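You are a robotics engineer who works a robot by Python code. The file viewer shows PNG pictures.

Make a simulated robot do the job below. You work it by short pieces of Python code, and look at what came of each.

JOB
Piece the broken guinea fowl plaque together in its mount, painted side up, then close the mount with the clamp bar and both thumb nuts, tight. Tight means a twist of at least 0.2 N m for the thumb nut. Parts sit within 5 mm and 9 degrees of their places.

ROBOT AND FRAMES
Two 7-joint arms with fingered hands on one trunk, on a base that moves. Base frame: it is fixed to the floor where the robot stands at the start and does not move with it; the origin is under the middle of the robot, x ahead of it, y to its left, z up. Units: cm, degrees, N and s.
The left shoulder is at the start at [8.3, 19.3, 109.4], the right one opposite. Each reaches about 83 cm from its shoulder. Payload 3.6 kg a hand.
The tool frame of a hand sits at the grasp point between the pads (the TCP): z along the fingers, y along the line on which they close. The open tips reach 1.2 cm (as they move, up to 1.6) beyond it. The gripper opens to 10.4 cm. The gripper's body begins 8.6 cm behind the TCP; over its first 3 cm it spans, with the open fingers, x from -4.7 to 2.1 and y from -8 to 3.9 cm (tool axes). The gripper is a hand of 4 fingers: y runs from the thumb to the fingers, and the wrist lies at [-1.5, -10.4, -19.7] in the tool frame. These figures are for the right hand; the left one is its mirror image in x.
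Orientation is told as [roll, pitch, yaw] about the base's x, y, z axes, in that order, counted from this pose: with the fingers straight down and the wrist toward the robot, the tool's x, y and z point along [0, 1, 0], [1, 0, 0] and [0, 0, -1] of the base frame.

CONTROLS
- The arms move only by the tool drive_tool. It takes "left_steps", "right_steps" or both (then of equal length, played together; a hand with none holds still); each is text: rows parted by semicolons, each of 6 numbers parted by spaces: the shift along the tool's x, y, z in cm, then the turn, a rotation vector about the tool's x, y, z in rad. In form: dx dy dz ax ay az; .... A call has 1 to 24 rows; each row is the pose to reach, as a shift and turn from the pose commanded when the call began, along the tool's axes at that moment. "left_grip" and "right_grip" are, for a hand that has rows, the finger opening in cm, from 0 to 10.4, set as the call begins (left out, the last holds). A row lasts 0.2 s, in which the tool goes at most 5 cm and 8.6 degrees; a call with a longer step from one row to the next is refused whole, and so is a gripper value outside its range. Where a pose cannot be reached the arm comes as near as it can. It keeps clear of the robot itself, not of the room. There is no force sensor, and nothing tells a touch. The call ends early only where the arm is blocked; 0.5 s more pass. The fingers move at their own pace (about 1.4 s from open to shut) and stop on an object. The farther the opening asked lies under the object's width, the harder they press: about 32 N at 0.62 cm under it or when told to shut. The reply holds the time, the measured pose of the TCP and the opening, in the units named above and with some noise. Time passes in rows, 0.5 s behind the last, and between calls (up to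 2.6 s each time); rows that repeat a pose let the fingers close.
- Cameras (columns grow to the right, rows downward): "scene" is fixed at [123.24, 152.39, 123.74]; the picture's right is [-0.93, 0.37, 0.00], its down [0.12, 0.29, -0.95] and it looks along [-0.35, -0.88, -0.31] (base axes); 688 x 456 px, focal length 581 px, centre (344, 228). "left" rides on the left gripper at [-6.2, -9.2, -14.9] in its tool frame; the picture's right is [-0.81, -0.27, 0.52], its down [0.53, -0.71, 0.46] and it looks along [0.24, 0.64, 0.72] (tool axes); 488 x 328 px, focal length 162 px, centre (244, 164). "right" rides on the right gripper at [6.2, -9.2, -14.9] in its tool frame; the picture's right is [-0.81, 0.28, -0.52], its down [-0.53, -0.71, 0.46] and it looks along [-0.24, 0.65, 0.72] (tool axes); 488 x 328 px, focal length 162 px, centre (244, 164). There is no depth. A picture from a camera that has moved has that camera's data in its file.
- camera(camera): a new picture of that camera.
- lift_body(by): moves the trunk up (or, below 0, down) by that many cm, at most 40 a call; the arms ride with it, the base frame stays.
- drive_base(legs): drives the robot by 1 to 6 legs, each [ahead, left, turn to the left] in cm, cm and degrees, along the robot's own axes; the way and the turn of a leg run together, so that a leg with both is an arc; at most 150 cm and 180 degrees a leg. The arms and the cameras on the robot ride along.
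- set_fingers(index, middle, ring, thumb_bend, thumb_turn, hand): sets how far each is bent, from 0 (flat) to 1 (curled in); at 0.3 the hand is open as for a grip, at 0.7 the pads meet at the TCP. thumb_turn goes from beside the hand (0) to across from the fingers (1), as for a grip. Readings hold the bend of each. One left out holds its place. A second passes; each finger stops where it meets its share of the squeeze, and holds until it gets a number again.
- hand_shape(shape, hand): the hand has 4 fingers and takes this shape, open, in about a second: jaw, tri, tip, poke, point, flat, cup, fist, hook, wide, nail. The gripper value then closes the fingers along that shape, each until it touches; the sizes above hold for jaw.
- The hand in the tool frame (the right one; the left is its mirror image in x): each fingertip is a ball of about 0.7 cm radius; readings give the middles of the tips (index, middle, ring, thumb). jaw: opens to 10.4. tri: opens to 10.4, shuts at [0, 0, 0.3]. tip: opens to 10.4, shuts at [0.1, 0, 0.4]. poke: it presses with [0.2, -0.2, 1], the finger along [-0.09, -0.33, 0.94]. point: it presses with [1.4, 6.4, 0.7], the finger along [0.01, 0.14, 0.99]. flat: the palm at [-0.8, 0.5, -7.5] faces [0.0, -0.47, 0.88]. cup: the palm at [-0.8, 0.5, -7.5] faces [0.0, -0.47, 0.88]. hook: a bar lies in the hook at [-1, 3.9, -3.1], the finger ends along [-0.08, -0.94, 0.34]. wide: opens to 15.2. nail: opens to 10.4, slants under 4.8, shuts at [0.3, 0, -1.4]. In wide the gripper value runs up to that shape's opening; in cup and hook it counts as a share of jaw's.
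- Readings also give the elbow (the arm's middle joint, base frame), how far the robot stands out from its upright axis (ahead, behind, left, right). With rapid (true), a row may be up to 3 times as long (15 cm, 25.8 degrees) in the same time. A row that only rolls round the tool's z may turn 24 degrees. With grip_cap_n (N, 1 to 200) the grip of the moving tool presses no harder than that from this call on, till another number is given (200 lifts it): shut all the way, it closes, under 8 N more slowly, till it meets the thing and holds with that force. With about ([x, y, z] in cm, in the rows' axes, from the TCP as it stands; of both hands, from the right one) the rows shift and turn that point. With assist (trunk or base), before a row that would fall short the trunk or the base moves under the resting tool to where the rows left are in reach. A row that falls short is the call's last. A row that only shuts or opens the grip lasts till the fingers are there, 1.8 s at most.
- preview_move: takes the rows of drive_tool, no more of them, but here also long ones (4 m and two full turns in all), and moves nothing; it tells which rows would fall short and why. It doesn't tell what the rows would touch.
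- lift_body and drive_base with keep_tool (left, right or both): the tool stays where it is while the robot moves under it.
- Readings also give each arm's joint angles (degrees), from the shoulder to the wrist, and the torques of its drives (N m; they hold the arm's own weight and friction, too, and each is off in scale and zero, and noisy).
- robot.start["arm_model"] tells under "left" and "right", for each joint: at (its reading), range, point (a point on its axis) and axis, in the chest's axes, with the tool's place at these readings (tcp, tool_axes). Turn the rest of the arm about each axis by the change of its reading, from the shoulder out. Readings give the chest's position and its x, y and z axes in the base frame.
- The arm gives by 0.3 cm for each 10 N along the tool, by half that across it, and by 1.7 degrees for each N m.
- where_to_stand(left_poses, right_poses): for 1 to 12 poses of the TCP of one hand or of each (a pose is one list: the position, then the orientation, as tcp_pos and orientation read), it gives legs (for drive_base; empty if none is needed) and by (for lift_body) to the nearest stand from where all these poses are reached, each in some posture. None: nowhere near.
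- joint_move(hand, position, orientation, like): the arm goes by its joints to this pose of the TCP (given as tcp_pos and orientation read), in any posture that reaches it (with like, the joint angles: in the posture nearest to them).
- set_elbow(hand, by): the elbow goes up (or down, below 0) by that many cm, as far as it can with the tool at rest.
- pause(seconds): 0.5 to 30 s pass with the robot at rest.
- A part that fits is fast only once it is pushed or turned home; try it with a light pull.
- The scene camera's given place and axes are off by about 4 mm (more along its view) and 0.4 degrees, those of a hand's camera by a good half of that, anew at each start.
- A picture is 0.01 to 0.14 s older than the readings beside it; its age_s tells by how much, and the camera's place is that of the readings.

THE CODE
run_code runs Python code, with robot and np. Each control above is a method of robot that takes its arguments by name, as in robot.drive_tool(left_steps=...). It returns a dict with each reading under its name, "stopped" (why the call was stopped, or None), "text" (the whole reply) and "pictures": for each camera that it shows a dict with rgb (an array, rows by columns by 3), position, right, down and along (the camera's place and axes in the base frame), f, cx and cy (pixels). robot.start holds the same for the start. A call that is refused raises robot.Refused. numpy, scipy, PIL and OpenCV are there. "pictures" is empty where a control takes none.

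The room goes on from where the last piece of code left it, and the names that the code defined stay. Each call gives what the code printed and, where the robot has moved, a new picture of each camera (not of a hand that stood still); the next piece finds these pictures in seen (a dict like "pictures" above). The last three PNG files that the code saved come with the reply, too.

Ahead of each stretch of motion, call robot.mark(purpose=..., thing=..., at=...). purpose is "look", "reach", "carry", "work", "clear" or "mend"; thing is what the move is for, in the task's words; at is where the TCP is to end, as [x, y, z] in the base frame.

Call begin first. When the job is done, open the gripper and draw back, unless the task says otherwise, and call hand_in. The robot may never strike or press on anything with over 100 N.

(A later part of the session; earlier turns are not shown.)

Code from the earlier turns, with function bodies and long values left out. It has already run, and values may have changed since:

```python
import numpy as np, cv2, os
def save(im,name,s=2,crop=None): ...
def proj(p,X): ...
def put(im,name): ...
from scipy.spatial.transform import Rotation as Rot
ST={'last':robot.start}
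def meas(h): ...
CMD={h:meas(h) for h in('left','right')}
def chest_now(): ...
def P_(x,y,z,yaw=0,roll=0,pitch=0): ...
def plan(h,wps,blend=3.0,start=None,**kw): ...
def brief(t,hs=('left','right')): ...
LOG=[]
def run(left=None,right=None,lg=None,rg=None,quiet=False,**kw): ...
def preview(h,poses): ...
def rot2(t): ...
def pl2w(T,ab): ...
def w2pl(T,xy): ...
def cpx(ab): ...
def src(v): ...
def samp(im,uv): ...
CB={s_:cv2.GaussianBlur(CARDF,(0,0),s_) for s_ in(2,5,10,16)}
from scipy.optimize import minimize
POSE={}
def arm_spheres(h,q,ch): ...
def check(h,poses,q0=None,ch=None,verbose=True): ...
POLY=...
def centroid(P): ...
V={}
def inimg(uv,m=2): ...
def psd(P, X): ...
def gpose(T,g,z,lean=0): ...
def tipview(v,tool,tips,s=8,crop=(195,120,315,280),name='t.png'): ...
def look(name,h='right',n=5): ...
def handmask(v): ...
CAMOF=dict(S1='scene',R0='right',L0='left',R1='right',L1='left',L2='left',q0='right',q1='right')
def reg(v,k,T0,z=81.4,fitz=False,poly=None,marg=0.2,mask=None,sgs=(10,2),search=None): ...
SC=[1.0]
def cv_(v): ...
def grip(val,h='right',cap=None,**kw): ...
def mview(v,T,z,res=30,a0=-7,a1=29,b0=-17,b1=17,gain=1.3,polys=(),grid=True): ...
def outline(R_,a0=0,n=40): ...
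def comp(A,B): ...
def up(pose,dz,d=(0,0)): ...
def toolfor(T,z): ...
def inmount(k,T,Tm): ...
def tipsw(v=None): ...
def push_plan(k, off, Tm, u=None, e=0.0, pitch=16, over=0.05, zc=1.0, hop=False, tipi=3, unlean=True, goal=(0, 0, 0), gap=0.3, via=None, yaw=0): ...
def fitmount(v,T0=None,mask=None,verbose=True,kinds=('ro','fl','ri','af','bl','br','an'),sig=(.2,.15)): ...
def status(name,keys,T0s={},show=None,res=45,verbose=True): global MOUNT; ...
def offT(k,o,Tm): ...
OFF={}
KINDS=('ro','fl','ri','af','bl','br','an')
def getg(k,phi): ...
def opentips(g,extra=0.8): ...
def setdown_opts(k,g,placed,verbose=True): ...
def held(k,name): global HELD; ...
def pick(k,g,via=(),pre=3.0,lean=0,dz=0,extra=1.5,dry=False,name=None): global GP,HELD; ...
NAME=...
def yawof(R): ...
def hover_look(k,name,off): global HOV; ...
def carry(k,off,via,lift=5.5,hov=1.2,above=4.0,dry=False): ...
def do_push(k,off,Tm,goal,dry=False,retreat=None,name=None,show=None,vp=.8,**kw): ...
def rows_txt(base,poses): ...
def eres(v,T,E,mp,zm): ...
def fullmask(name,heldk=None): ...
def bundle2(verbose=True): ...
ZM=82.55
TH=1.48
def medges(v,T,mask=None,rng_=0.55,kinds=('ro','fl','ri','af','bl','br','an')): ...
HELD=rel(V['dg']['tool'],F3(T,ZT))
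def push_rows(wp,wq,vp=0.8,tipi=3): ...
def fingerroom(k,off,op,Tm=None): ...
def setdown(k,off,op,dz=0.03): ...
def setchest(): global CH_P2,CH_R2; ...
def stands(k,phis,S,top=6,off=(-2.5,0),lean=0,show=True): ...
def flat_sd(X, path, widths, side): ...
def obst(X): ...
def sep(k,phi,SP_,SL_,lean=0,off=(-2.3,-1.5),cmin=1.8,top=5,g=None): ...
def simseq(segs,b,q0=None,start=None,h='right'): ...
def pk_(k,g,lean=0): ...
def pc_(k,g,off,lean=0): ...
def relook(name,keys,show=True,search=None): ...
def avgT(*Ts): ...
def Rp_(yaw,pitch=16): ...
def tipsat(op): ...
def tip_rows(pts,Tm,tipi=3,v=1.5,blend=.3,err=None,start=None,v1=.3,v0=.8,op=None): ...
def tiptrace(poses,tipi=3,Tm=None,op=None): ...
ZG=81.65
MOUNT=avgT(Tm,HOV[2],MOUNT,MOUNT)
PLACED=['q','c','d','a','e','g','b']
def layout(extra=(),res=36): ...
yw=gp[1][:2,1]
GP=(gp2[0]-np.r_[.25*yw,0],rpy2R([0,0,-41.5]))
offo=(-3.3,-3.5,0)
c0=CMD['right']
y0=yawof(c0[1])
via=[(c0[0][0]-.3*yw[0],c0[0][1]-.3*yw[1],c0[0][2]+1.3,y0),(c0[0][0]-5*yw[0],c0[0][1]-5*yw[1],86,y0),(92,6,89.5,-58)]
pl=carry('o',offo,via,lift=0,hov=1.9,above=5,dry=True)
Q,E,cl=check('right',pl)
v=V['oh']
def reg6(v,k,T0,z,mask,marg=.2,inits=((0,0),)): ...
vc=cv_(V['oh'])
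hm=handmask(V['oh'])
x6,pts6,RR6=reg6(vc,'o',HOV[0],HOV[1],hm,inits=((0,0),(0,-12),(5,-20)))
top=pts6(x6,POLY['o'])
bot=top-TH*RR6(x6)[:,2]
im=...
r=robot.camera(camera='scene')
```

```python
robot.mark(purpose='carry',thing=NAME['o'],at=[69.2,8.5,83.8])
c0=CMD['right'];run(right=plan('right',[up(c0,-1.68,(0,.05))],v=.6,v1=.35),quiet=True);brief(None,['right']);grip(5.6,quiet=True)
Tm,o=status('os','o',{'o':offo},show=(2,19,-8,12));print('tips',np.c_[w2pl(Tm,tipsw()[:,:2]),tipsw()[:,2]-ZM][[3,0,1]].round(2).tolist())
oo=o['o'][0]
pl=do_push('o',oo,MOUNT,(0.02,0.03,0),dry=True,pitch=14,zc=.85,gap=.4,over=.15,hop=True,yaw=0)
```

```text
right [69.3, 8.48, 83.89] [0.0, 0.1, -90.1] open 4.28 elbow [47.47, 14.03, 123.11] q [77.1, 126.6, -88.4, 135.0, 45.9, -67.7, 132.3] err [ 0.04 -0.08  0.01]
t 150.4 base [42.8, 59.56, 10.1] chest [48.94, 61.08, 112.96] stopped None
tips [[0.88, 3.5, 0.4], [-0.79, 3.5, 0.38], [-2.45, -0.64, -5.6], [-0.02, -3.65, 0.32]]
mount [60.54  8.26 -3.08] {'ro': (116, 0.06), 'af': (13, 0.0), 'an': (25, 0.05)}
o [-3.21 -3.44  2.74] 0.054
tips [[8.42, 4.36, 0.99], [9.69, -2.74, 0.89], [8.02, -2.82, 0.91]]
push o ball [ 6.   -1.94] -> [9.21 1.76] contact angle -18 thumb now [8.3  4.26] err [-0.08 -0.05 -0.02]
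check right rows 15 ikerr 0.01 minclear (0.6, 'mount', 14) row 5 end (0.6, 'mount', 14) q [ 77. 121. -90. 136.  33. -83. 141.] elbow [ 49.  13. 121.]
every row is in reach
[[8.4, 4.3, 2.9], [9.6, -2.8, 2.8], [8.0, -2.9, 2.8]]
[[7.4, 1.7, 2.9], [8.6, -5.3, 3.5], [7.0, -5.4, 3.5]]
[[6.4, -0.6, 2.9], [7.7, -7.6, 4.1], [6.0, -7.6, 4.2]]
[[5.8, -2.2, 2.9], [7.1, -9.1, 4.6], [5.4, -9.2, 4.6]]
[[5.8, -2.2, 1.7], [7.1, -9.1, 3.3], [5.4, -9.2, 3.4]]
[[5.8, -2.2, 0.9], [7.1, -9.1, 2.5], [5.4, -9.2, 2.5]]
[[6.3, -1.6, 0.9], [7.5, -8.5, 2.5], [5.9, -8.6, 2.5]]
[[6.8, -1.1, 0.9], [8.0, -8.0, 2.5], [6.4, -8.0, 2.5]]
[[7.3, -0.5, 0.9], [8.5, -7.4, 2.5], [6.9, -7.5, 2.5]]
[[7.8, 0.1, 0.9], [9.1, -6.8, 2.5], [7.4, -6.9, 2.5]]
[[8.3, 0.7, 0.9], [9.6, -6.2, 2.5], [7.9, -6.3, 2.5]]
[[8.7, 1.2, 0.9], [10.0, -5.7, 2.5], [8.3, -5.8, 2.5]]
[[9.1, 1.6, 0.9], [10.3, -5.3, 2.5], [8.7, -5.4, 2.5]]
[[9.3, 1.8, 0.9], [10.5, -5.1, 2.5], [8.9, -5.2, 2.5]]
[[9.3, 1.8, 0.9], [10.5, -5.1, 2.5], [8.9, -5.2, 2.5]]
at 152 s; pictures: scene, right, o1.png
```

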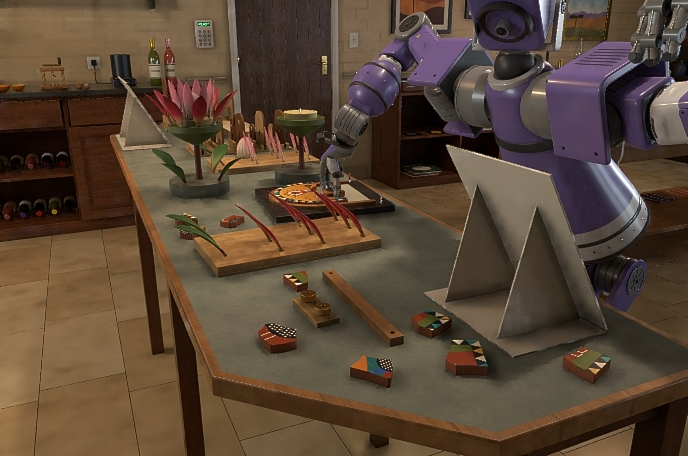

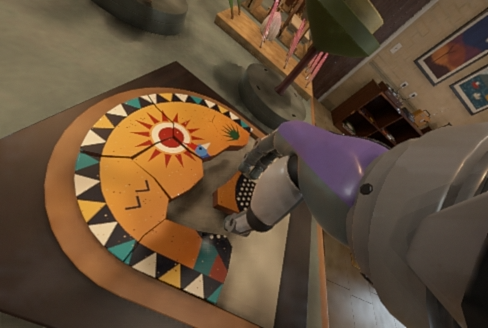

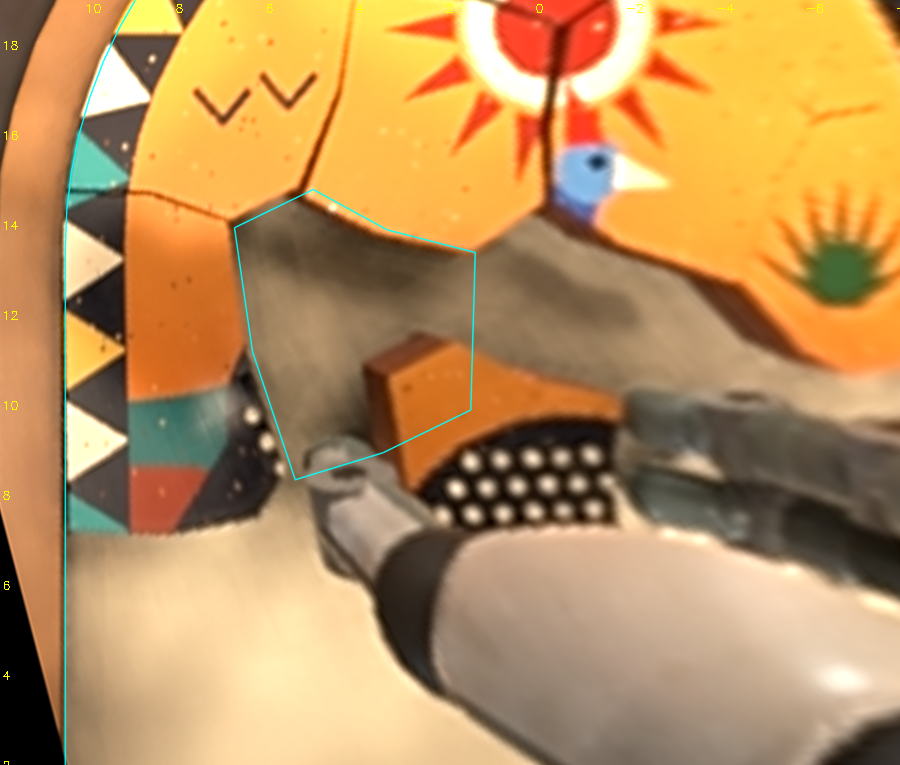

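```python
Tm,o=do_push('o',oo,MOUNT,(-1.35,-1.5,1.0),pitch=15,zc=.85,gap=.4,over=.15,hop=True,yaw=0,show=(3,19,-8,12))
```

```text
push o ball [ 5.97 -1.89] -> [7.86 0.23] contact angle -17 thumb now [8.3  4.26] err [-0.08 -0.05 -0.02]
check right rows 13 ikerr 0.01 minclear (0.6, 'mount', 14) row 5 end (0.6, 'mount', 14) q [ 76. 123. -93. 135.  30. -80. 141.] elbow [ 48.  13. 122.]
every row is in reach
right [68.58, 4.72, 84.59] [0.0, -14.8, -90.0] open 5.66 elbow [48.16, 13.24, 122.38] q [77.1, 122.9, -93.6, 135.3, 30.1, -79.4, 140.9] err [-0.02 -0.05 -0.09]
t 154.6 base [42.8, 59.56, 10.1] chest [48.83, 61.06, 113.19] stopped None
mount [60.6   8.02 -2.57] {'ro': (65, 0.05), 'af': (13, 0.04), 'an': (28, 0.14)}
q [ 0.26  0.17 -0.57] 0.04
c [ 0.2   0.08 -0.51] 0.025
d [ 0.14  0.22 -0.09] 0.192
a [0.13 0.34 1.69] 0.035
e [0.26 0.26 0.99] 0.272
g [ 0.23  0.06 -0.76] 0.011
b [ 0.16  0.15 -1.02] 0.045
o [-1.03 -0.92  3.46] 0.075
thumb [7.95 0.51] 0.7982394991809372
at 155 s; pictures: scene, right, o1.png
```

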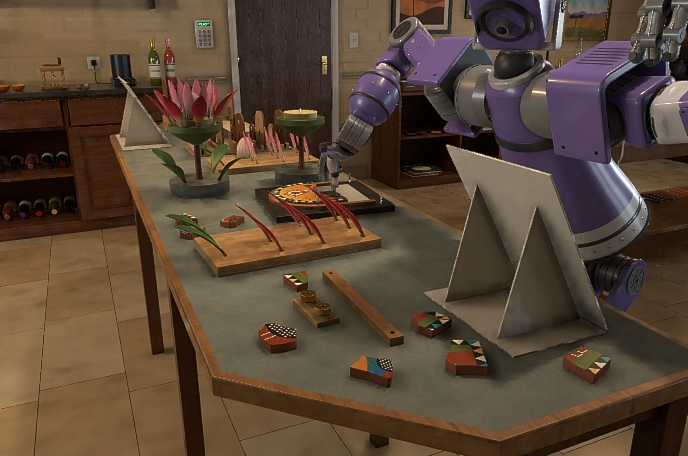

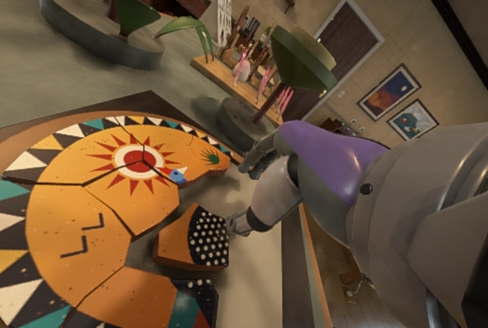

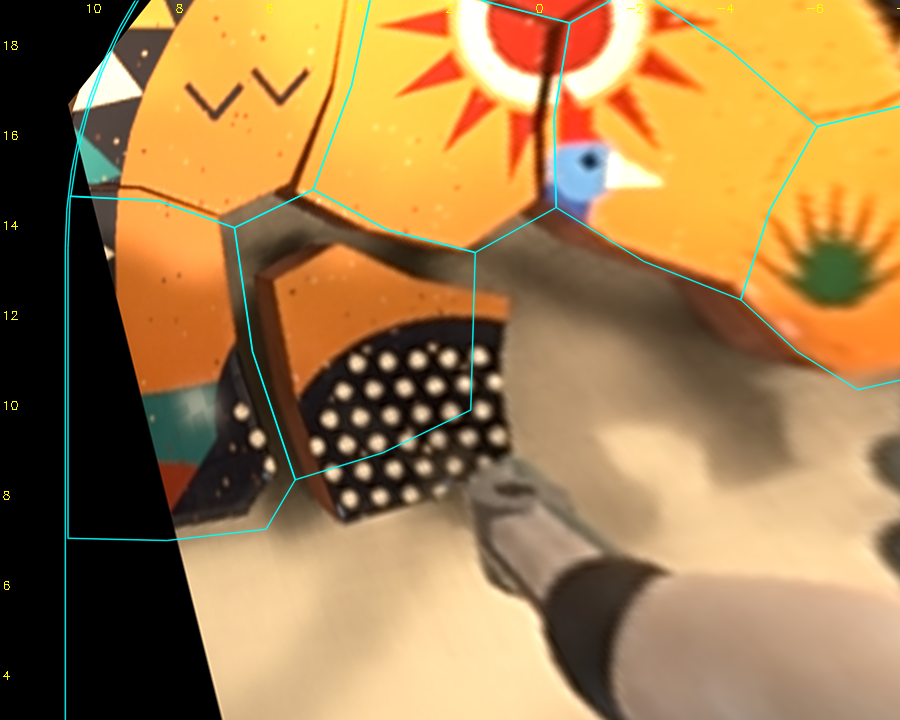

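```python
OFF.update(q=(.1,.03,0),c=(.08,-.02,.1),d=(.02,.1,.3),a=(0,.15,2.2),e=(.06,.03,1.5),g=(.12,-.1,0),b=(.1,0,-.8))
def nudge(ds,k,Tm=None,v=.6,name=None,show=None,T0=None,mark=True):
    # ds: list of (da,db[,dz]) shifts of the whole tool in plaque axes, from the commanded pose
    Tm=MOUNT if Tm is None else Tm;c0=CMD['right']
    wps=[(c0[0]+np.r_[rot2(Tm[2])@np.array(d[:2]),d[2] if len(d)>2 else 0],c0[1]) for d in ds]
    pl=plan('right',wps,blend=.3,v=v,v0=.5,v1=.25,acc=.3);pl.append(pl[-1])
    pv=preview('right',pl).split('\n')[0];assert 'every row' in pv,pv
    if mark: robot.mark(purpose='work',thing=NAME[k]+': slide it into its place',at=wps[-1][0].round(1).tolist())
    run(right=pl);return relstatus(name or k+'n',k,show,T0)
def relstatus(name,k,show=None,T0=None,quiet=False):
    ks=PLACED+([k] if k not in PLACED else []);c=centroid(POLY[k])
    v=look(name);CAMOF[name]='right';vc=cv_(v);hm=handmask(v);Tm,n=fitmount(vc,mask=hm,kinds=KINDS);out={}
    for j in ks:
        o=T0 if(j==k and T0 is not None) else OFF.get(j,(0,0,0));T,x,cc=reg(vc,j,offT(j,o,Tm),z=ZM+TH,mask=hm);out[j]=(T,cc)
    ref=[j for j in PLACED if j!=k and out[j][1]<.2]
    if len(ref)>=2:
        Pa=np.array([centroid(POLY[j])+np.array(OFF[j][:2]) for j in ref]);Pb=np.array([pl2w(out[j][0],centroid(POLY[j])) for j in ref])
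        w=np.array([1/(3+np.linalg.norm(centroid(POLY[j])-c)) for j in ref]);w/=w.sum();ma=w@Pa;mb=w@Pb
        th=np.median([out[j][0][2]-OFF[j][2] for j in ref]);Tr=np.r_[mb-rot2(th)@ma,th]
    else: Tr=Tm
    print('frame from neighbours',Tr.round(2))
    for j in ks:
        if out[j][1]<.35: print(' ',j,'rel',inmount(j,out[j][0],Tr),'rim',inmount(j,out[j][0],Tm),round(out[j][1],2),'was',np.round(OFF.get(j,(9,9,9)),2))
    print('thumb',w2pl(Tr,tipsw()[3,:2]),round(tipsw()[3,2]-ZM,2))
    put(mview(vc,Tr,ZM+TH,45,*(show or (c[0]-8,c[0]+8,c[1]-9,c[1]+11)),polys=[POLY[k],outline(10.56)],gain=1.6),'o1.png')
    return Tr,{j:inmount(j,out[j][0],Tr) for j in ks if out[j][1]<.35}
Tr,o=nudge([(1.1,1.36)],'o',T0=(0,0,1))
```

```text
right [69.88, 6.07, 84.5] [0.0, -14.8, -90.0] open 5.65 elbow [49.28, 12.83, 121.55] q [77.3, 120.5, -91.6, 136.4, 31.5, -83.3, 141.4] err [ 0.11  0.   -0.18]
t 155.8 base [42.8, 59.56, 10.1] chest [48.83, 61.06, 113.19] stopped None
mount [60.75  8.82 -3.92] {'ro': (68, -0.08), 'af': (13, -0.06), 'an': (31, -0.19)}
frame from neighbours [60.7   8.56 -3.19]
  q rel [ 0.02  0.04 -0.07] rim [-0.01  0.04  0.66] 0.04 was [0.1  0.03 0.  ]
  c rel [0.05 0.07 0.34] rim [0.1  0.05 1.07] 0.03 was [ 0.08 -0.02  0.1 ]
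  d rel [-0.    0.03  0.11] rim [-0.11 -0.01  0.83] 0.07 was [0.02 0.1  0.3 ]
  a rel [-0.04  0.15  2.26] rim [-0.09  0.09  2.98] 0.05 was [0.   0.15 2.2 ]
  e rel [ 0.12 -0.06  1.98] rim [-0.01 -0.19  2.7 ] 0.13 was [0.06 0.03 1.5 ]
  g rel [ 0.13 -0.07 -0.15] rim [ 0.14 -0.13  0.58] 0.01 was [ 0.12 -0.1   0.  ]
  b rel [ 0.19  0.16 -0.8 ] rim [ 0.26  0.07 -0.07] 0.06 was [ 0.1  0.  -0.8]
  o rel [0.1  0.04 2.92] rim [ 0.02 -0.08  3.65] 0.11 was [-1.03 -0.92  3.46]
thumb [9.09 1.47] 0.71
at 156 s; pictures: scene, right, o1.png
```

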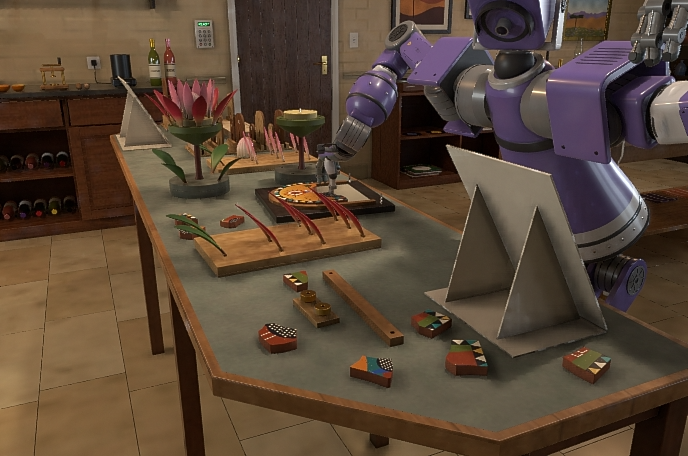

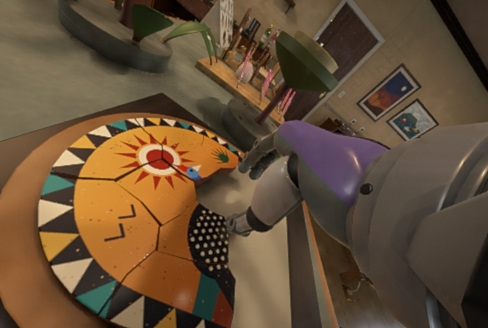

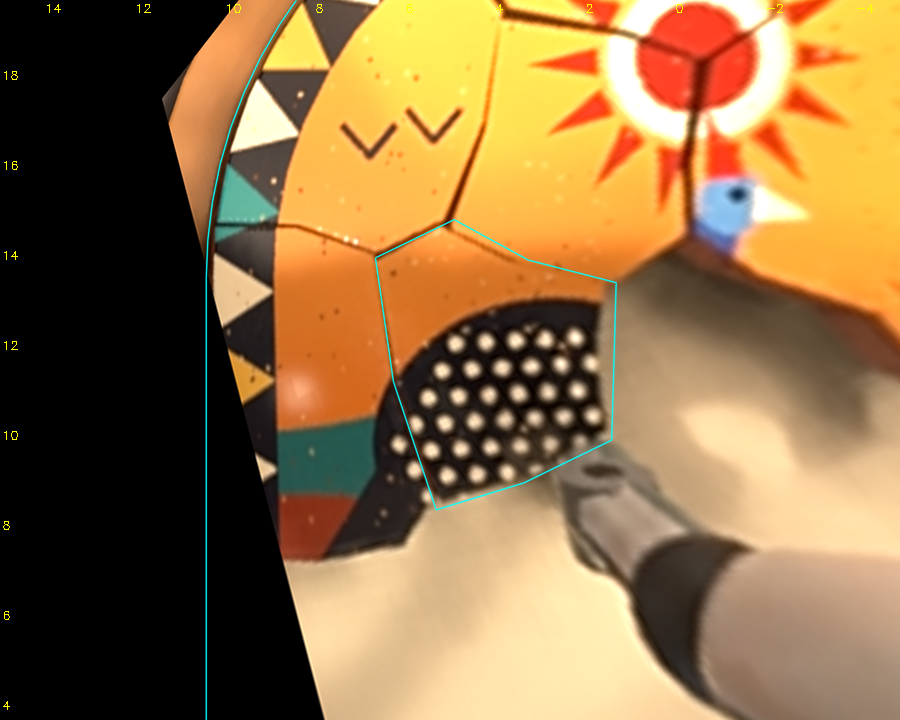

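```python
PLACED.append('o');OFF['o']=(.08,.02,2.9);OFF['b']=(.12,.05,-.8);OFF['e']=(.08,0,1.7)
for phi in(60,150,-30):
    g=getg('m',phi);print(phi,round(g['cost']),round(g['w'],2),g['ang'],g['t']);setdown_opts('m',g,PLACED)
gm=getg('m',60)
put(layout([(g['tips'][[0,1,2,0]],c) for g,c in((getg('m',60),(255,0,0)),(getg('m',150),(0,0,255)),(getg('m',-30),(0,150,0)))]),'o1.png')
c0=CMD['right'];B=ST['last']['robot x, y, heading']
via=[up(c0,.3,(-.3,-.35)),up(c0,4,(-.6,-.6)),P_(88,10,90,-55)]
pl=pick('m',gm,via=via,pre=3.5,dry=True);Q,E,cl=check('right',pl);print(cl)
sd=pc_('m',gm,(-3.4,-2.6))
simseq([('carry',[up(pl[-1],7),P_(90,14,90,10),sd[0],sd[1]])],B,Q[-1],pl[-1])
```

```text
60 24 4.96 [ -7.  28. -29.] 2.220446049250313e-16
m 60 open 6.3 (dir,s,gap@1,contact angle,thumb room,centre a) [(0.0, 6.0, 0.03, -15.0, 2.8, 5.4), (5.0, 5.8, 0.12, 10.0, 3.1, 5.6), (10.0, 5.6, 0.2, 38.0, 3.2, 5.9), (15.0, 5.5, 0.29, 37.0, 3.2, 6.1), (20.0, 5.2, 0.37, 32.0, 3.3, 6.5), (25.0, 4.4, 0.38, 27.0, 3.4, 7.4), (30.0, 4.4, 0.3, 22.0, 3.3, 7.6), (35.0, 4.4, 0.21, 17.0, 3.1, 7.8), (40.0, 4.2, 0.13, 12.0, 2.8, 8.2), (45.0, 3.9, 0.04, 7.0, 2.5, 8.7)]
150 8 5.15 [ 3. -5. -5.] 2.220446049250313e-16
m 150 open 6.0 (dir,s,gap@1,contact angle,thumb room,centre a) [(0.0, 3.8, 0.03, -15.0, 2.8, 7.6), (5.0, 3.0, 0.12, 10.0, 3.1, 8.4), (10.0, 3.1, 0.2, 38.0, 3.2, 8.4), (15.0, 3.3, 0.29, 37.0, 3.2, 8.2), (20.0, 3.7, 0.37, 32.0, 3.3, 7.9), (25.0, 4.4, 0.38, 27.0, 3.4, 7.4), (30.0, 5.3, 0.3, 22.0, 3.3, 6.8), (35.0, 6.4, 0.21, 17.0, 3.1, 6.2)]
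-30 8 5.16 [-5.  3.  3.] 2.220446049250313e-16
m -30 open 6.0 (dir,s,gap@1,contact angle,thumb room,centre a) [(0.0, 3.8, 0.03, -15.0, 2.8, 7.6), (5.0, 3.1, 0.12, 10.0, 3.1, 8.3), (10.0, 3.3, 0.2, 38.0, 3.2, 8.2), (15.0, 3.5, 0.29, 37.0, 3.2, 8.0), (20.0, 4.1, 0.37, 32.0, 3.3, 7.6), (25.0, 4.6, 0.38, 27.0, 3.4, 7.3), (30.0, 5.4, 0.3, 22.0, 3.3, 6.7), (35.0, 6.3, 0.21, 17.0, 3.1, 6.3)]
check right rows 15 ikerr 0.01 minclear (2.4, 'table', 14) row 14 end (2.4, 'table', 14) q [ 83.  64. -54.  80.  41. -69.  64.] elbow [ 72.  18. 104.]
every row is in reach open 7.0
check right rows 15 ikerr 0.01 minclear (2.4, 'table', 14) row 14 end (2.4, 'table', 14) q [ 83.  64. -54.  80.  41. -69.  64.] elbow [ 72.  18. 104.]
[(2.5, 'mount', 14), (4.8, 'mount', 14), (5.4, 'mount', 14), (5.9, 'mount', 14), (6.4, 'mount', 14), (6.9, 'mount', 14), (6.7, 'mount', 14), (6.2, 'mount', 14), (7.4, 'mount', 14), (7.7, 'table', 14), (6.9, 'table', 14), (6.3, 'table', 14), (4.8, 'petals', 14), (3.3, 'table', 14), (2.4, 'table', 14)]
carry   check right rows 16 ikerr 0.01 minclear (0.9, 'mount', 14) row 15 end (0.9, 'mount', 14) q [ 112.  124. -105.   82.  138.  -74. -105.] elbow [ 44.  13. 114.]
         margins [58. 21. 42. 38. 26. 39. 67.] min elbow z 104 min|q6| 33.0
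at 156 s; pictures: scene, o1.png
```

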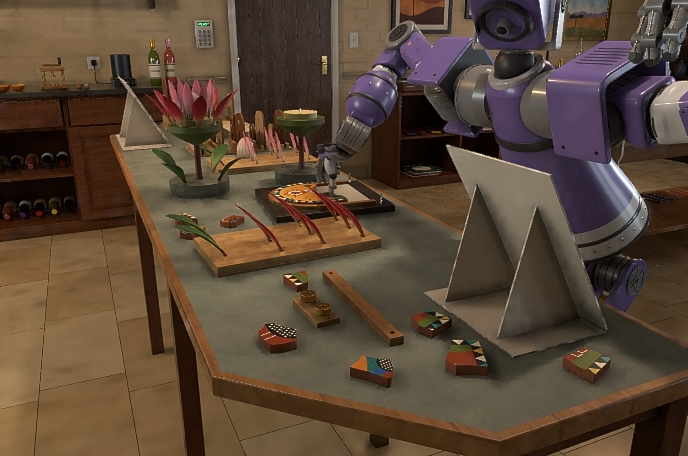

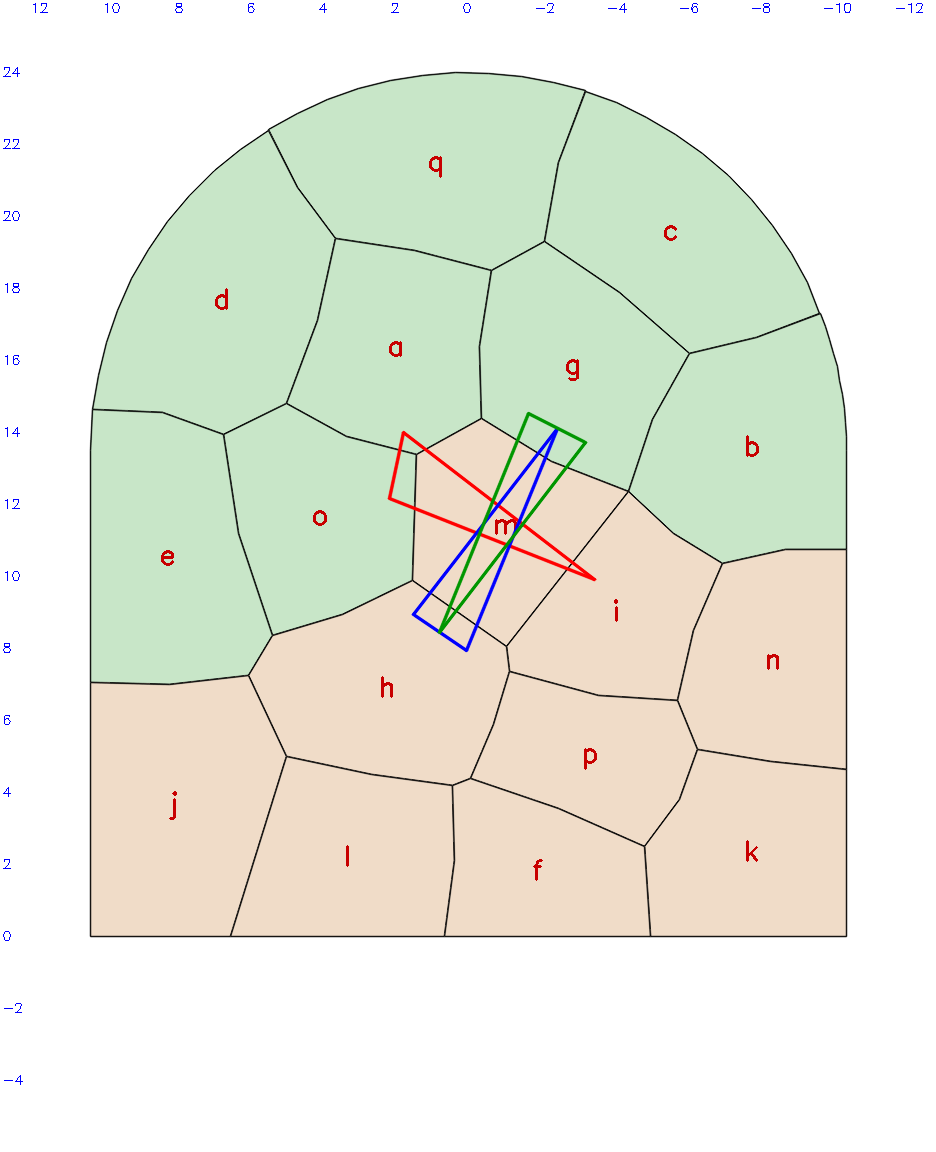

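```python
def approach(k,g,via,pre=4.0,keys=None,rg=None,dry=False,dz=0):
    gp=gpose(POSE[k],g,ZG+dz);pl=plan('right',list(via)+[up(gp,pre)],blend=2.2,v0=1.0,v1=1.0,acc=1.5)
    Q,E,cl=check('right',pl);pv=preview('right',pl).split('\n')[0];print(pv)
    if dry: print(cl);return pl
    assert 'every row' in pv
    robot.mark(purpose='reach',thing=NAME[k],at=gp[0].round(1).tolist());run(right=pl,rg=rg);relook(k+'0',keys or [k])
def grab_(k,g,extra=1.5,dz=0):
    global GP
    GP=gpose(POSE[k],g,ZG+dz);_,op=opentips(g,extra);cur=ST['last']['right_opening']
    e=meas('right')[0]-CMD['right'][0]
    pl=plan('right',[up(GP,1.8),GP],blend=.8,v=2.0,v0=.8,v1=.5,acc=1.0);assert 'every row' in preview('right',pl)
    robot.mark(purpose='reach',thing=NAME[k],at=GP[0].round(1).tolist())
    run(right=pl,rg=None if -0.2<cur-op<0.8 else round(min(max(op,cur+.4) if op>cur else op,10.4),2),quiet=True);grip(0,cap=14,quiet=True)
    return held(k,k+'g')
approach('m',gm,via,pre=4.5)
T=grab_('m',gm)
```

```text
check right rows 14 ikerr 0.0 minclear (2.0, 'mount', 14) row 0 end (6.3, 'petals', 14) q [ 87.  65. -52.  83.  43. -74.  62.] elbow [ 72.  18. 105.]
every row is in reach
right [108.87, 21.26, 86.22] [-0.3, 0.2, -35.8] open 5.67 elbow [72.19, 17.9, 104.98] q [87.1, 65.6, -52.9, 83.4, 43.8, -74.9, 62.0] err [-0.04  0.06  0.07]
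t 159.1 base [42.8, 59.56, 10.1] chest [49.04, 61.12, 113.02] stopped None
m [108.84  21.19 -95.76  81.92] 0.034 change [ 0.04 -0.11  0.18]
tips [[0.9, 2.48, 0.52], [-0.77, 2.75, 0.39], [-2.51, -0.71, -5.5], [0.01, -3.63, 0.22]]
in hand [108.39  21.65 -95.73  81.92] 0.135 moved [-0.45  0.47] 0.0 opening 4.5 tips z [1.23 0.93 1.06]
right [108.94, 21.2, 81.89] [-0.1, 0.0, -35.8] open 4.5 elbow [71.63, 17.95, 103.82] q [84.4, 64.5, -56.3, 80.6, 42.1, -68.8, 64.9] err [-0.02  0.11  0.24]
t 161.9 base [42.8, 59.56, 10.1] chest [49.01, 61.08, 112.84] stopped None
at 162 s; pictures: scene, right, o1.png, t.png
```

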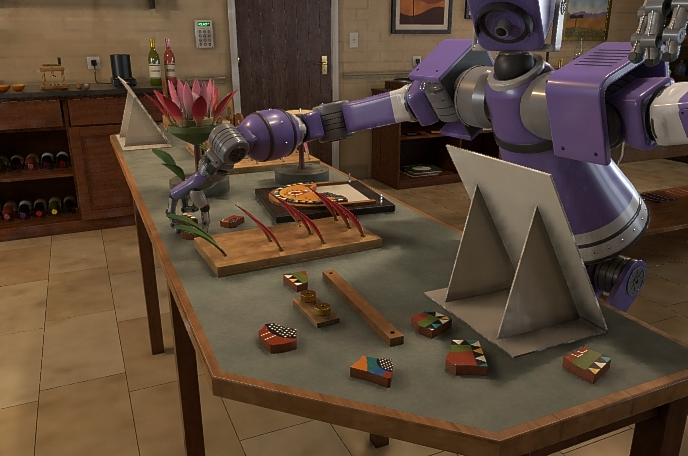

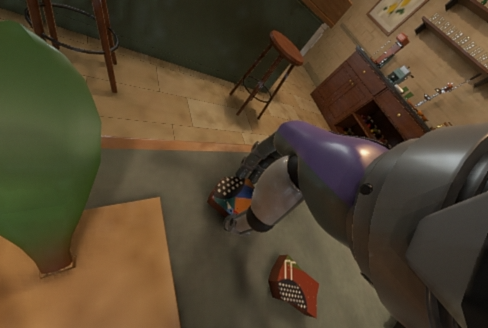

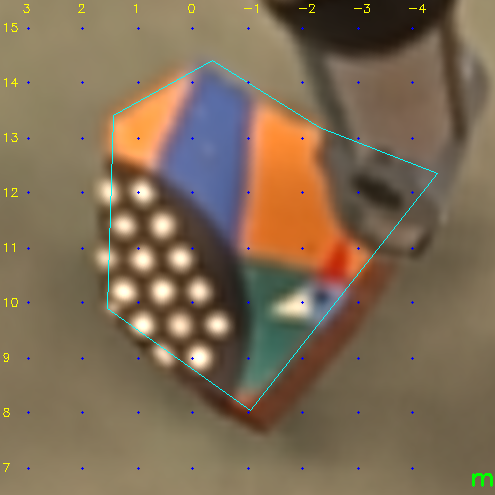

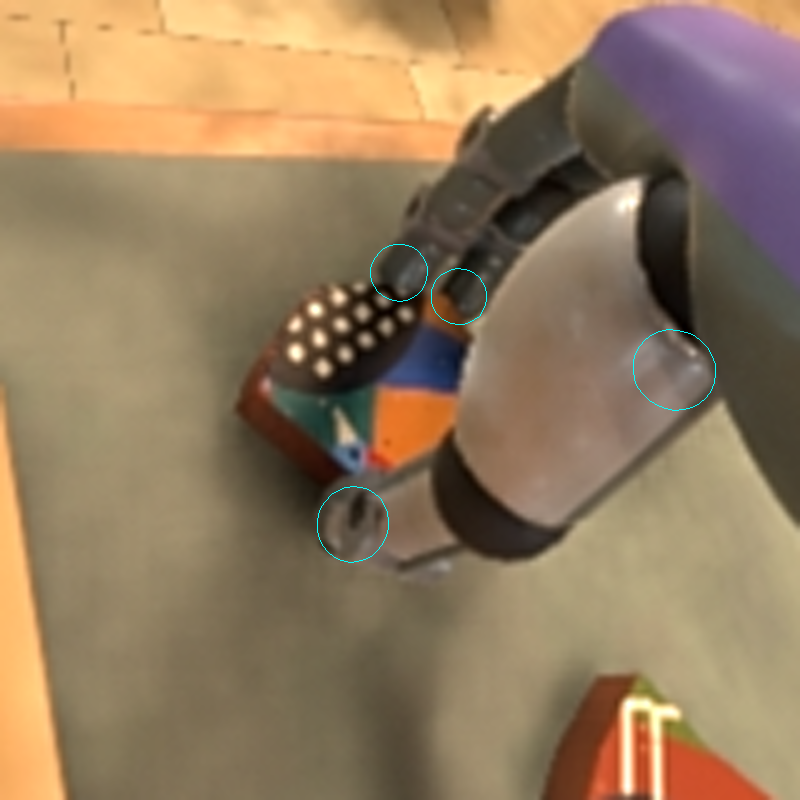

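```python
offm=(-3.5,-2.6,0);fingerroom('m',offm,6.3)
sd=toolfor(offT('m',offm,MOUNT),ZM+TH)
robot.mark(purpose='carry',thing=NAME['m'],at=sd[0].round(1).tolist())
c0=CMD['right'];run(right=plan('right',[up(c0,2.6)],v=1.5,v0=.6,v1=1.0))
v=look('ml');vc=cv_(v);hm=handmask(v);print(ST['last']['right_fingertips'])
def inhand6(k,v,inits=((0,0),)):
    vc=cv_(v);hm=handmask(v);pred=comp(v['tool'],HELD);Tp=np.r_[pred[0][:2],np.degrees(np.arctan2(pred[1][1,0],pred[1][0,0]))];zc=(pred[0]+pred[1]@np.r_[centroid(POLY[k]),0])[2]
    print('pred',pl2w(Tp,centroid(POLY[k])),round(Tp[2],1),round(zc,2))
    x6,pts6,RR6=reg6(vc,k,Tp,zc,hm,inits=inits);top=pts6(x6,POLY[k]);bot=top-TH*RR6(x6)[:,2]
    im=cv2.resize(np.clip(src(v)*1.4,0,255).astype(np.uint8)[140:250,190:300],None,fx=7,fy=7,interpolation=cv2.INTER_CUBIC)
    for P,col in((top,(0,255,255)),(bot,(255,0,255))): cv2.polylines(im,[((proj(vc,P)-[190,140])*7).round().astype(np.int32)],True,col,1,cv2.LINE_AA)
    put(im,'t.png');return x6,bot
x6,bot=inhand6('m',v);print(bot[:,2].round(2))
```

```text
finger room [3.51 0.11 0.76] [[6.3, -6.3], [9.5, 0.9], [11.0, 0.1]] shard gap 1.51
right [108.82, 21.26, 84.27] [-0.1, 0.0, -35.9] open 4.05 elbow [71.77, 17.92, 104.57] q [86.4, 65.3, -55.0, 82.3, 43.2, -72.1, 63.5] err [-0.14  0.17  0.02]
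t 162.7 base [42.8, 59.56, 10.1] chest [49.0, 61.08, 112.84] stopped None
[[0.96, 2.36, 0.4], [-0.87, 2.61, 0.39], [-2.52, -0.7, -6.22], [0.03, -3.25, 0.34]]
pred [108.27  21.72] -95.8 84.3
0.16 [108.63  21.89 -93.62  84.54   3.8    7.87]
[82.96 82.7  82.74 82.71 83.52 83.44]
at 163 s; pictures: scene, right, t.png
```

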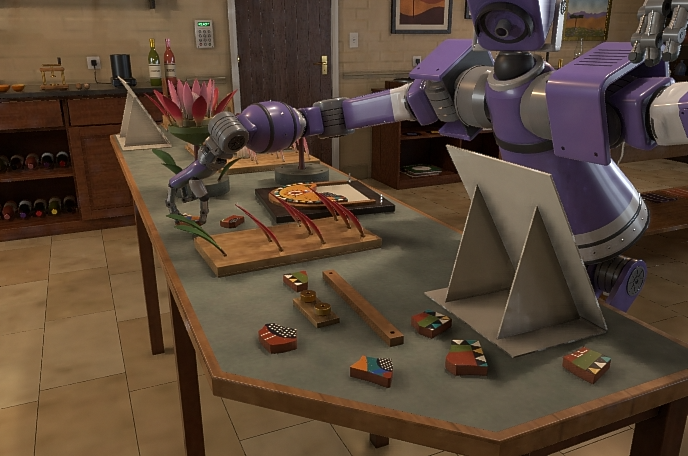

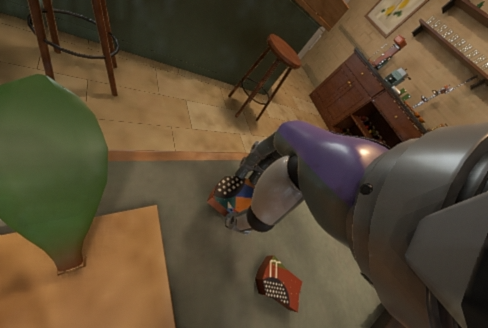

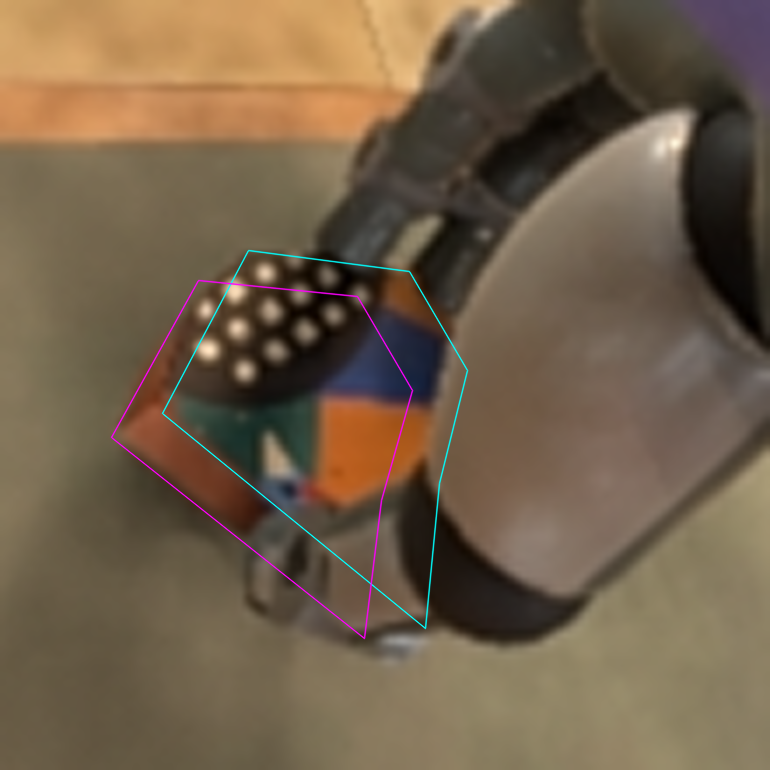

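```python
v=look('ml2');print(ST['last']['right_opening'],ST['last']['right_fingertips'])
x6,bot=inhand6('m',v)
offm=(-3.6,-2.8,0);fingerroom('m',offm,5.7)
if ST['last']['right_opening']>3.9:
    c0=CMD['right']
    carry('m',offm,[(106.5,20.5,87.3,-33),(90,12,88.5,10)],lift=0,hov=1.9,above=4.6)
    x6,bot=inhand6('m',V['mh']);print((bot[:,2]-ZM).round(2),ST['last']['right_fingertips'])
```

```text
4.05 [[0.96, 2.36, 0.4], [-0.87, 2.61, 0.39], [-2.52, -0.7, -6.22], [0.03, -3.25, 0.34]]
pred [108.27  21.72] -95.8 84.3
0.151 [108.74  21.65 -93.73  84.19   3.78   6.15]
finger room [3.47 0.62 1.23] [[6.4, -6.3], [9.2, 0.5], [10.8, -0.4]] shard gap 1.53
check right rows 15 ikerr 0.02 minclear (3.1, 'mount', 14) row 14 end (3.1, 'mount', 14) q [ 109.  126. -100.   84.  139.  -75. -103.] elbow [ 43.  13. 115.]
every row is in reach set-down [68.69  4.83 84.  ] -36 -> 57
right [68.65, 4.83, 85.81] [-0.2, 0.1, 56.9] open 4.09 elbow [43.19, 12.75, 114.67] q [109.8, 125.8, -101.0, 84.0, 137.8, -75.0, -102.9] err [-0.04  0.   -0.09]
t 166.1 base [42.8, 59.56, 10.1] chest [49.11, 60.95, 113.1] stopped None
mount [60.57  8.37 -3.23] {'ro': (109, -0.01), 'fl': (12, -0.01), 'af': (8, -0.0), 'bl': (51, -0.01), 'br': (37, -0.02)}
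hover: pred [-3.55 -2.79  0.2 ] seen [-3.46 -2.54 -0.21] 0.027 height 1.81 opening 4.09 want (-3.6, -2.8, 0)
    c [ 0.02 -0.14 -0.24] 0.02 was (0.08, -0.02, 0.1)
    d [-0.1  -0.07 -0.89] 0.08 was (0.02, 0.1, 0.3)
    e [ 0.04 -0.12  1.46] 0.03 was (0.08, 0, 1.7)
    b [ 0.11 -0.07 -0.79] 0.05 was (0.12, 0.05, -0.8)
    o [ 0.03 -0.03  2.95] 0.16 was (0.08, 0.02, 2.9)
pred [68.22  4.26] -3.0 85.84
0.026 [68.31  4.5  -3.16 85.86  0.84  0.41]
[1.85 1.81 1.79 1.77 1.85 1.87] [[0.96, 2.36, 0.4], [-0.87, 2.61, 0.39], [-2.49, -0.49, -6.51], [0.03, -3.25, 0.34]]
at 166 s; pictures: scene, right, t.png
```

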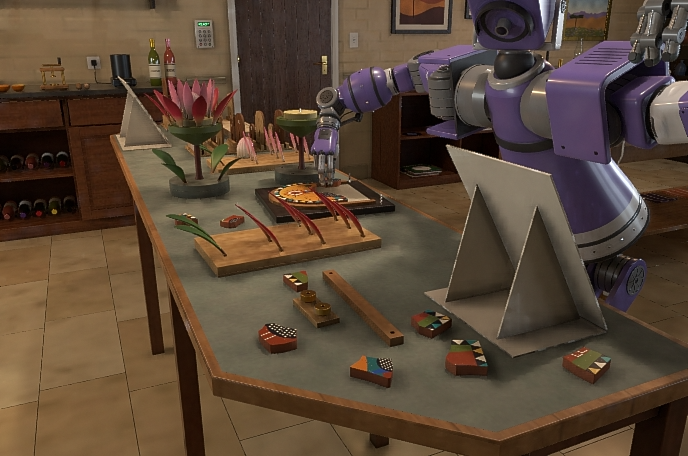

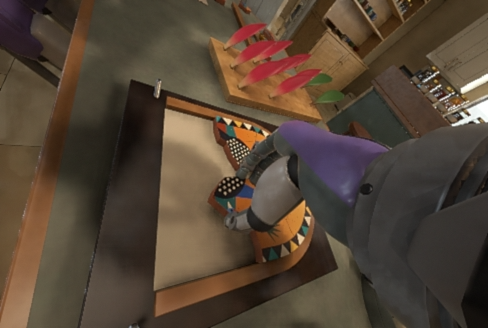

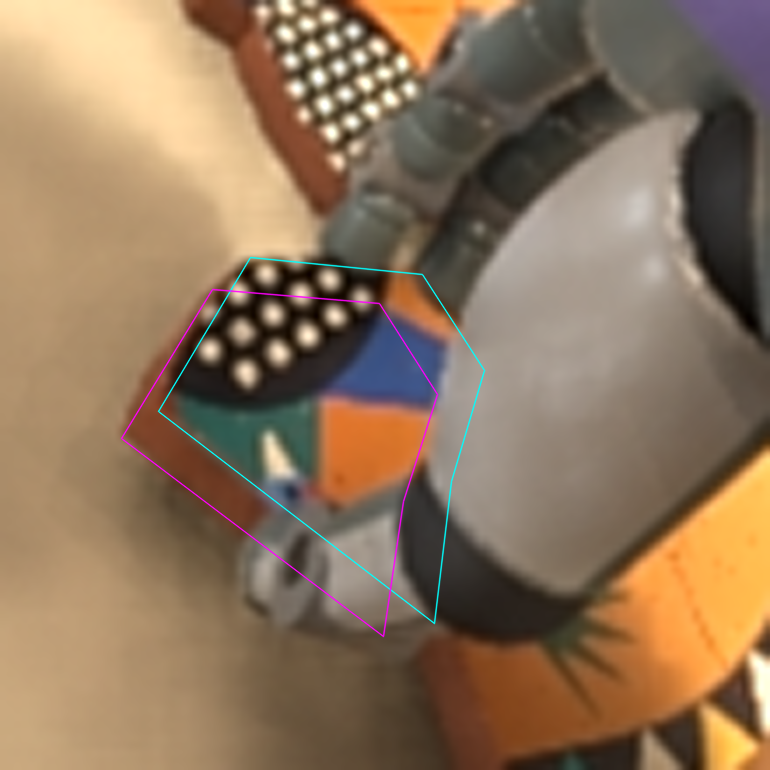

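```python
Tm,om=setdown('m',offm,5.6)
pl=do_push('m',om,MOUNT,(-1.3,-1.0,0),dry=True,pitch=15,zc=.85,gap=.35,over=.15,hop=False,yaw=0)
```

```text
right [68.59, 4.68, 84.2] [-0.2, 0.2, 56.9] open 4.04 elbow [43.39, 12.98, 114.19] q [111.3, 124.6, -104.4, 82.3, 138.0, -73.8, -104.8] err [0.06 0.1  0.08]
t 167.2 base [42.8, 59.56, 10.1] chest [49.1, 60.95, 113.1] stopped None
tips [[0.93, 3.44, 0.39], [-0.76, 3.51, 0.37], [-2.5, -0.69, -5.54], [0.07, -3.53, 0.27]]
mount [60.83  8.36 -3.33] {'ro': (102, 0.03), 'fl': (12, -0.0), 'af': (5, -0.0), 'bl': (49, 0.05), 'br': (38, 0.04)}
m [-3.84 -2.99  2.74] 0.026
tips [[6.15, -6.24, 1.39], [8.87, 0.23, 1.25], [10.37, -0.54, 1.27]]
push m ball [ 5.18 -5.75] -> [ 7.75 -3.55] contact angle 16 thumb now [ 6.31 -6.26] err [0.06 0.11 0.09]
check right rows 11 ikerr 0.02 minclear (0.1, 'A', 5) row 2 end (0.4, 'mount', 14) q [ 120.  124. -112.   76.  149.  -81. -111.] elbow [ 44.  13. 111.]
every row is in reach
[[6.3, -6.4, 1.1], [9.0, 0.1, 1.6], [10.5, -0.7, 1.6]]
[[6.3, -6.4, 0.9], [8.9, 0.0, 2.1], [10.4, -0.8, 2.1]]
[[6.0, -6.3, 0.8], [8.6, -0.0, 2.4], [10.1, -0.8, 2.5]]
[[4.9, -6.1, 0.8], [7.5, 0.2, 2.4], [9.0, -0.6, 2.5]]
[[5.4, -5.6, 0.8], [8.0, 0.7, 2.4], [9.5, -0.1, 2.5]]
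[[6.0, -5.1, 0.8], [8.6, 1.2, 2.4], [10.1, 0.4, 2.5]]
[[6.6, -4.6, 0.8], [9.2, 1.7, 2.4], [10.7, 0.9, 2.5]]
[[7.1, -4.2, 0.8], [9.7, 2.1, 2.4], [11.2, 1.3, 2.5]]
[[7.4, -3.9, 0.8], [10.1, 2.4, 2.4], [11.6, 1.6, 2.5]]
[[7.7, -3.7, 0.8], [10.3, 2.6, 2.4], [11.8, 1.8, 2.5]]
[[7.7, -3.7, 0.8], [10.3, 2.6, 2.4], [11.8, 1.8, 2.5]]
at 169 s; pictures: scene, right
```

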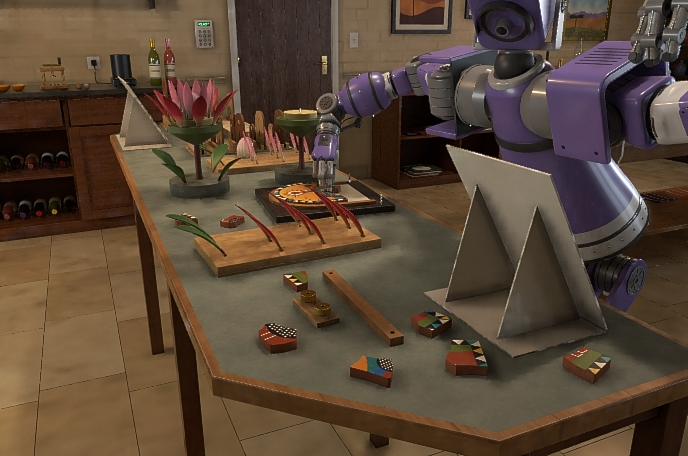

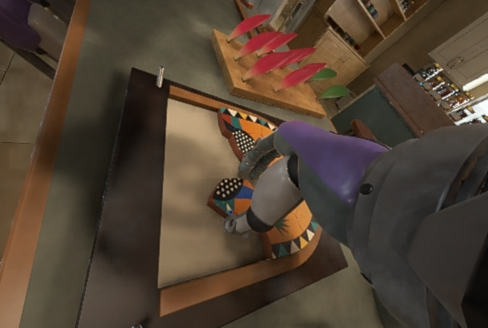

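```python
def push2(k,off,goal,dry=False,show=None,vp=.8,minclear=1.5,**kw):
    kw.setdefault('zc',.85);kw.setdefault('over',.15);kw.setdefault('pitch',15);kw.setdefault('gap',.35)
    wp,wq,u=push_plan(k,off,MOUNT,goal=goal,**kw);pl=push_rows(wp,wq,vp,kw.get('tipi',3));pl.append(pl[-1])
    Q,E,cl=check('right',pl);pv=preview('right',pl).split('\n')[0];print(pv)
    ch=chest_now();oc={}
    for q in Q:
        S=arm_spheres('right',q,ch)[0]
        for n_,d in obst(S[:,:3]).items(): oc[n_]=min(oc.get(n_,99),round(float((d-S[:,3]).min()),1))
    print(oc)
    if dry: tiptrace(pl,Tm=MOUNT);return pl
    assert 'every row' in pv and min(v for n_,v in oc.items() if n_ not in('mount','table'))>minclear
    robot.mark(purpose='work',thing=NAME[k]+': slide it into its place',at=wq[-1][0].round(1).tolist());run(right=pl)
    return relstatus(k+'p',k,show,goal)
pl=push2('m',om,(-1.35,-0.95,1),dry=True,hop=True,yaw=-25)
Tr,o=push2('m',om,(-1.35,-0.95,1),hop=True,yaw=-25)
```

```text
push m ball [ 5.24 -5.79] -> [ 7.79 -3.58] contact angle 15 thumb now [ 6.31 -6.26] err [0.06 0.11 0.09]
check right rows 15 ikerr 0.02 minclear (0.4, 'mount', 14) row 7 end (0.4, 'mount', 14) q [ 121.  134. -111.   88.  149.  -60.  -95.] elbow [ 39.  15. 111.]
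every row is in reach
{'table': 4.0, 'mount': 0.4, 'A': 4.4, 'B': 16.3, 'petals': 17.7, 'card': 22.1}
[[6.3, -6.4, 3.2], [9.0, 0.1, 3.1], [10.5, -0.7, 3.1]]
[[6.0, -6.3, 3.2], [9.3, -0.1, 3.5], [10.7, -1.0, 3.5]]
[[5.7, -6.3, 3.2], [9.6, -0.5, 3.9], [10.9, -1.5, 3.9]]
[[5.3, -6.2, 3.2], [9.8, -0.9, 4.3], [11.0, -2.1, 4.4]]
[[5.1, -6.2, 3.2], [9.9, -1.2, 4.7], [11.0, -2.5, 4.7]]
[[4.9, -6.1, 3.2], [10.0, -1.5, 4.9], [11.0, -2.9, 4.9]]
[[4.9, -6.1, 1.7], [10.0, -1.5, 3.4], [11.0, -2.9, 3.5]]
[[4.9, -6.1, 0.8], [10.0, -1.5, 2.4], [11.0, -2.9, 2.5]]
[[5.5, -5.7, 0.8], [10.5, -1.1, 2.4], [11.5, -2.4, 2.5]]
[[6.0, -5.2, 0.8], [11.1, -0.6, 2.4], [12.1, -1.9, 2.5]]
[[6.6, -4.7, 0.8], [11.7, -0.1, 2.4], [12.7, -1.4, 2.5]]
[[7.1, -4.2, 0.8], [12.2, 0.4, 2.4], [13.2, -1.0, 2.5]]
[[7.5, -3.9, 0.8], [12.5, 0.7, 2.4], [13.5, -0.7, 2.5]]
[[7.7, -3.7, 0.8], [12.8, 0.9, 2.4], [13.8, -0.4, 2.5]]
[[7.7, -3.7, 0.8], [12.8, 0.9, 2.4], [13.8, -0.4, 2.5]]
push m ball [ 5.24 -5.79] -> [ 7.79 -3.58] contact angle 15 thumb now [ 6.31 -6.26] err [0.06 0.11 0.09]
check right rows 15 ikerr 0.02 minclear (0.4, 'mount', 14) row 7 end (0.4, 'mount', 14) q [ 121.  134. -111.   88.  149.  -60.  -95.] elbow [ 39.  15. 111.]
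every row is in reach
{'table': 4.0, 'mount': 0.4, 'A': 4.4, 'B': 16.3, 'petals': 17.7, 'card': 22.1}
right [71.1, 5.77, 84.4] [-0.1, -15.0, 32.2] open 5.6 elbow [38.84, 15.02, 109.87] q [123.9, 134.4, -109.7, 87.7, 145.0, -62.3, -91.9] err [ 0.06 -0.19 -0.08]
t 171.8 base [42.8, 59.56, 10.1] chest [49.08, 61.03, 112.53] stopped None
mount [60.35  8.38 -3.16] {'ro': (101, -0.03), 'fl': (22, -0.03), 'af': (12, 0.03), 'bl': (57, 0.02), 'br': (31, -0.02)}
frame from neighbours [60.28  8.32 -3.26]
  c rel [0.03 0.02 0.21] rim [-0.05 -0.08  0.11] 0.03 was [ 0.08 -0.02  0.1 ]
  d rel [-0.01  0.05  0.52] rim [-0.07 -0.03  0.42] 0.07 was [0.02 0.1  0.3 ]
  e rel [ 0.09 -0.05  1.63] rim [ 0.04 -0.12  1.53] 0.03 was [0.08 0.   1.7 ]
  b rel [ 0.16  0.07 -0.8 ] rim [ 0.08 -0.02 -0.9 ] 0.03 was [ 0.12  0.05 -0.8 ]
  o rel [0.09 0.04 2.78] rim [ 0.03 -0.04  2.68] 0.09 was [0.08 0.02 2.9 ]
  m rel [-1.24 -0.93  2.71] rim [-1.31 -1.    2.61] 0.05 was [9 9 9]
thumb [ 8.19 -3.81] 0.68
at 172 s; pictures: scene, right, o1.png
```

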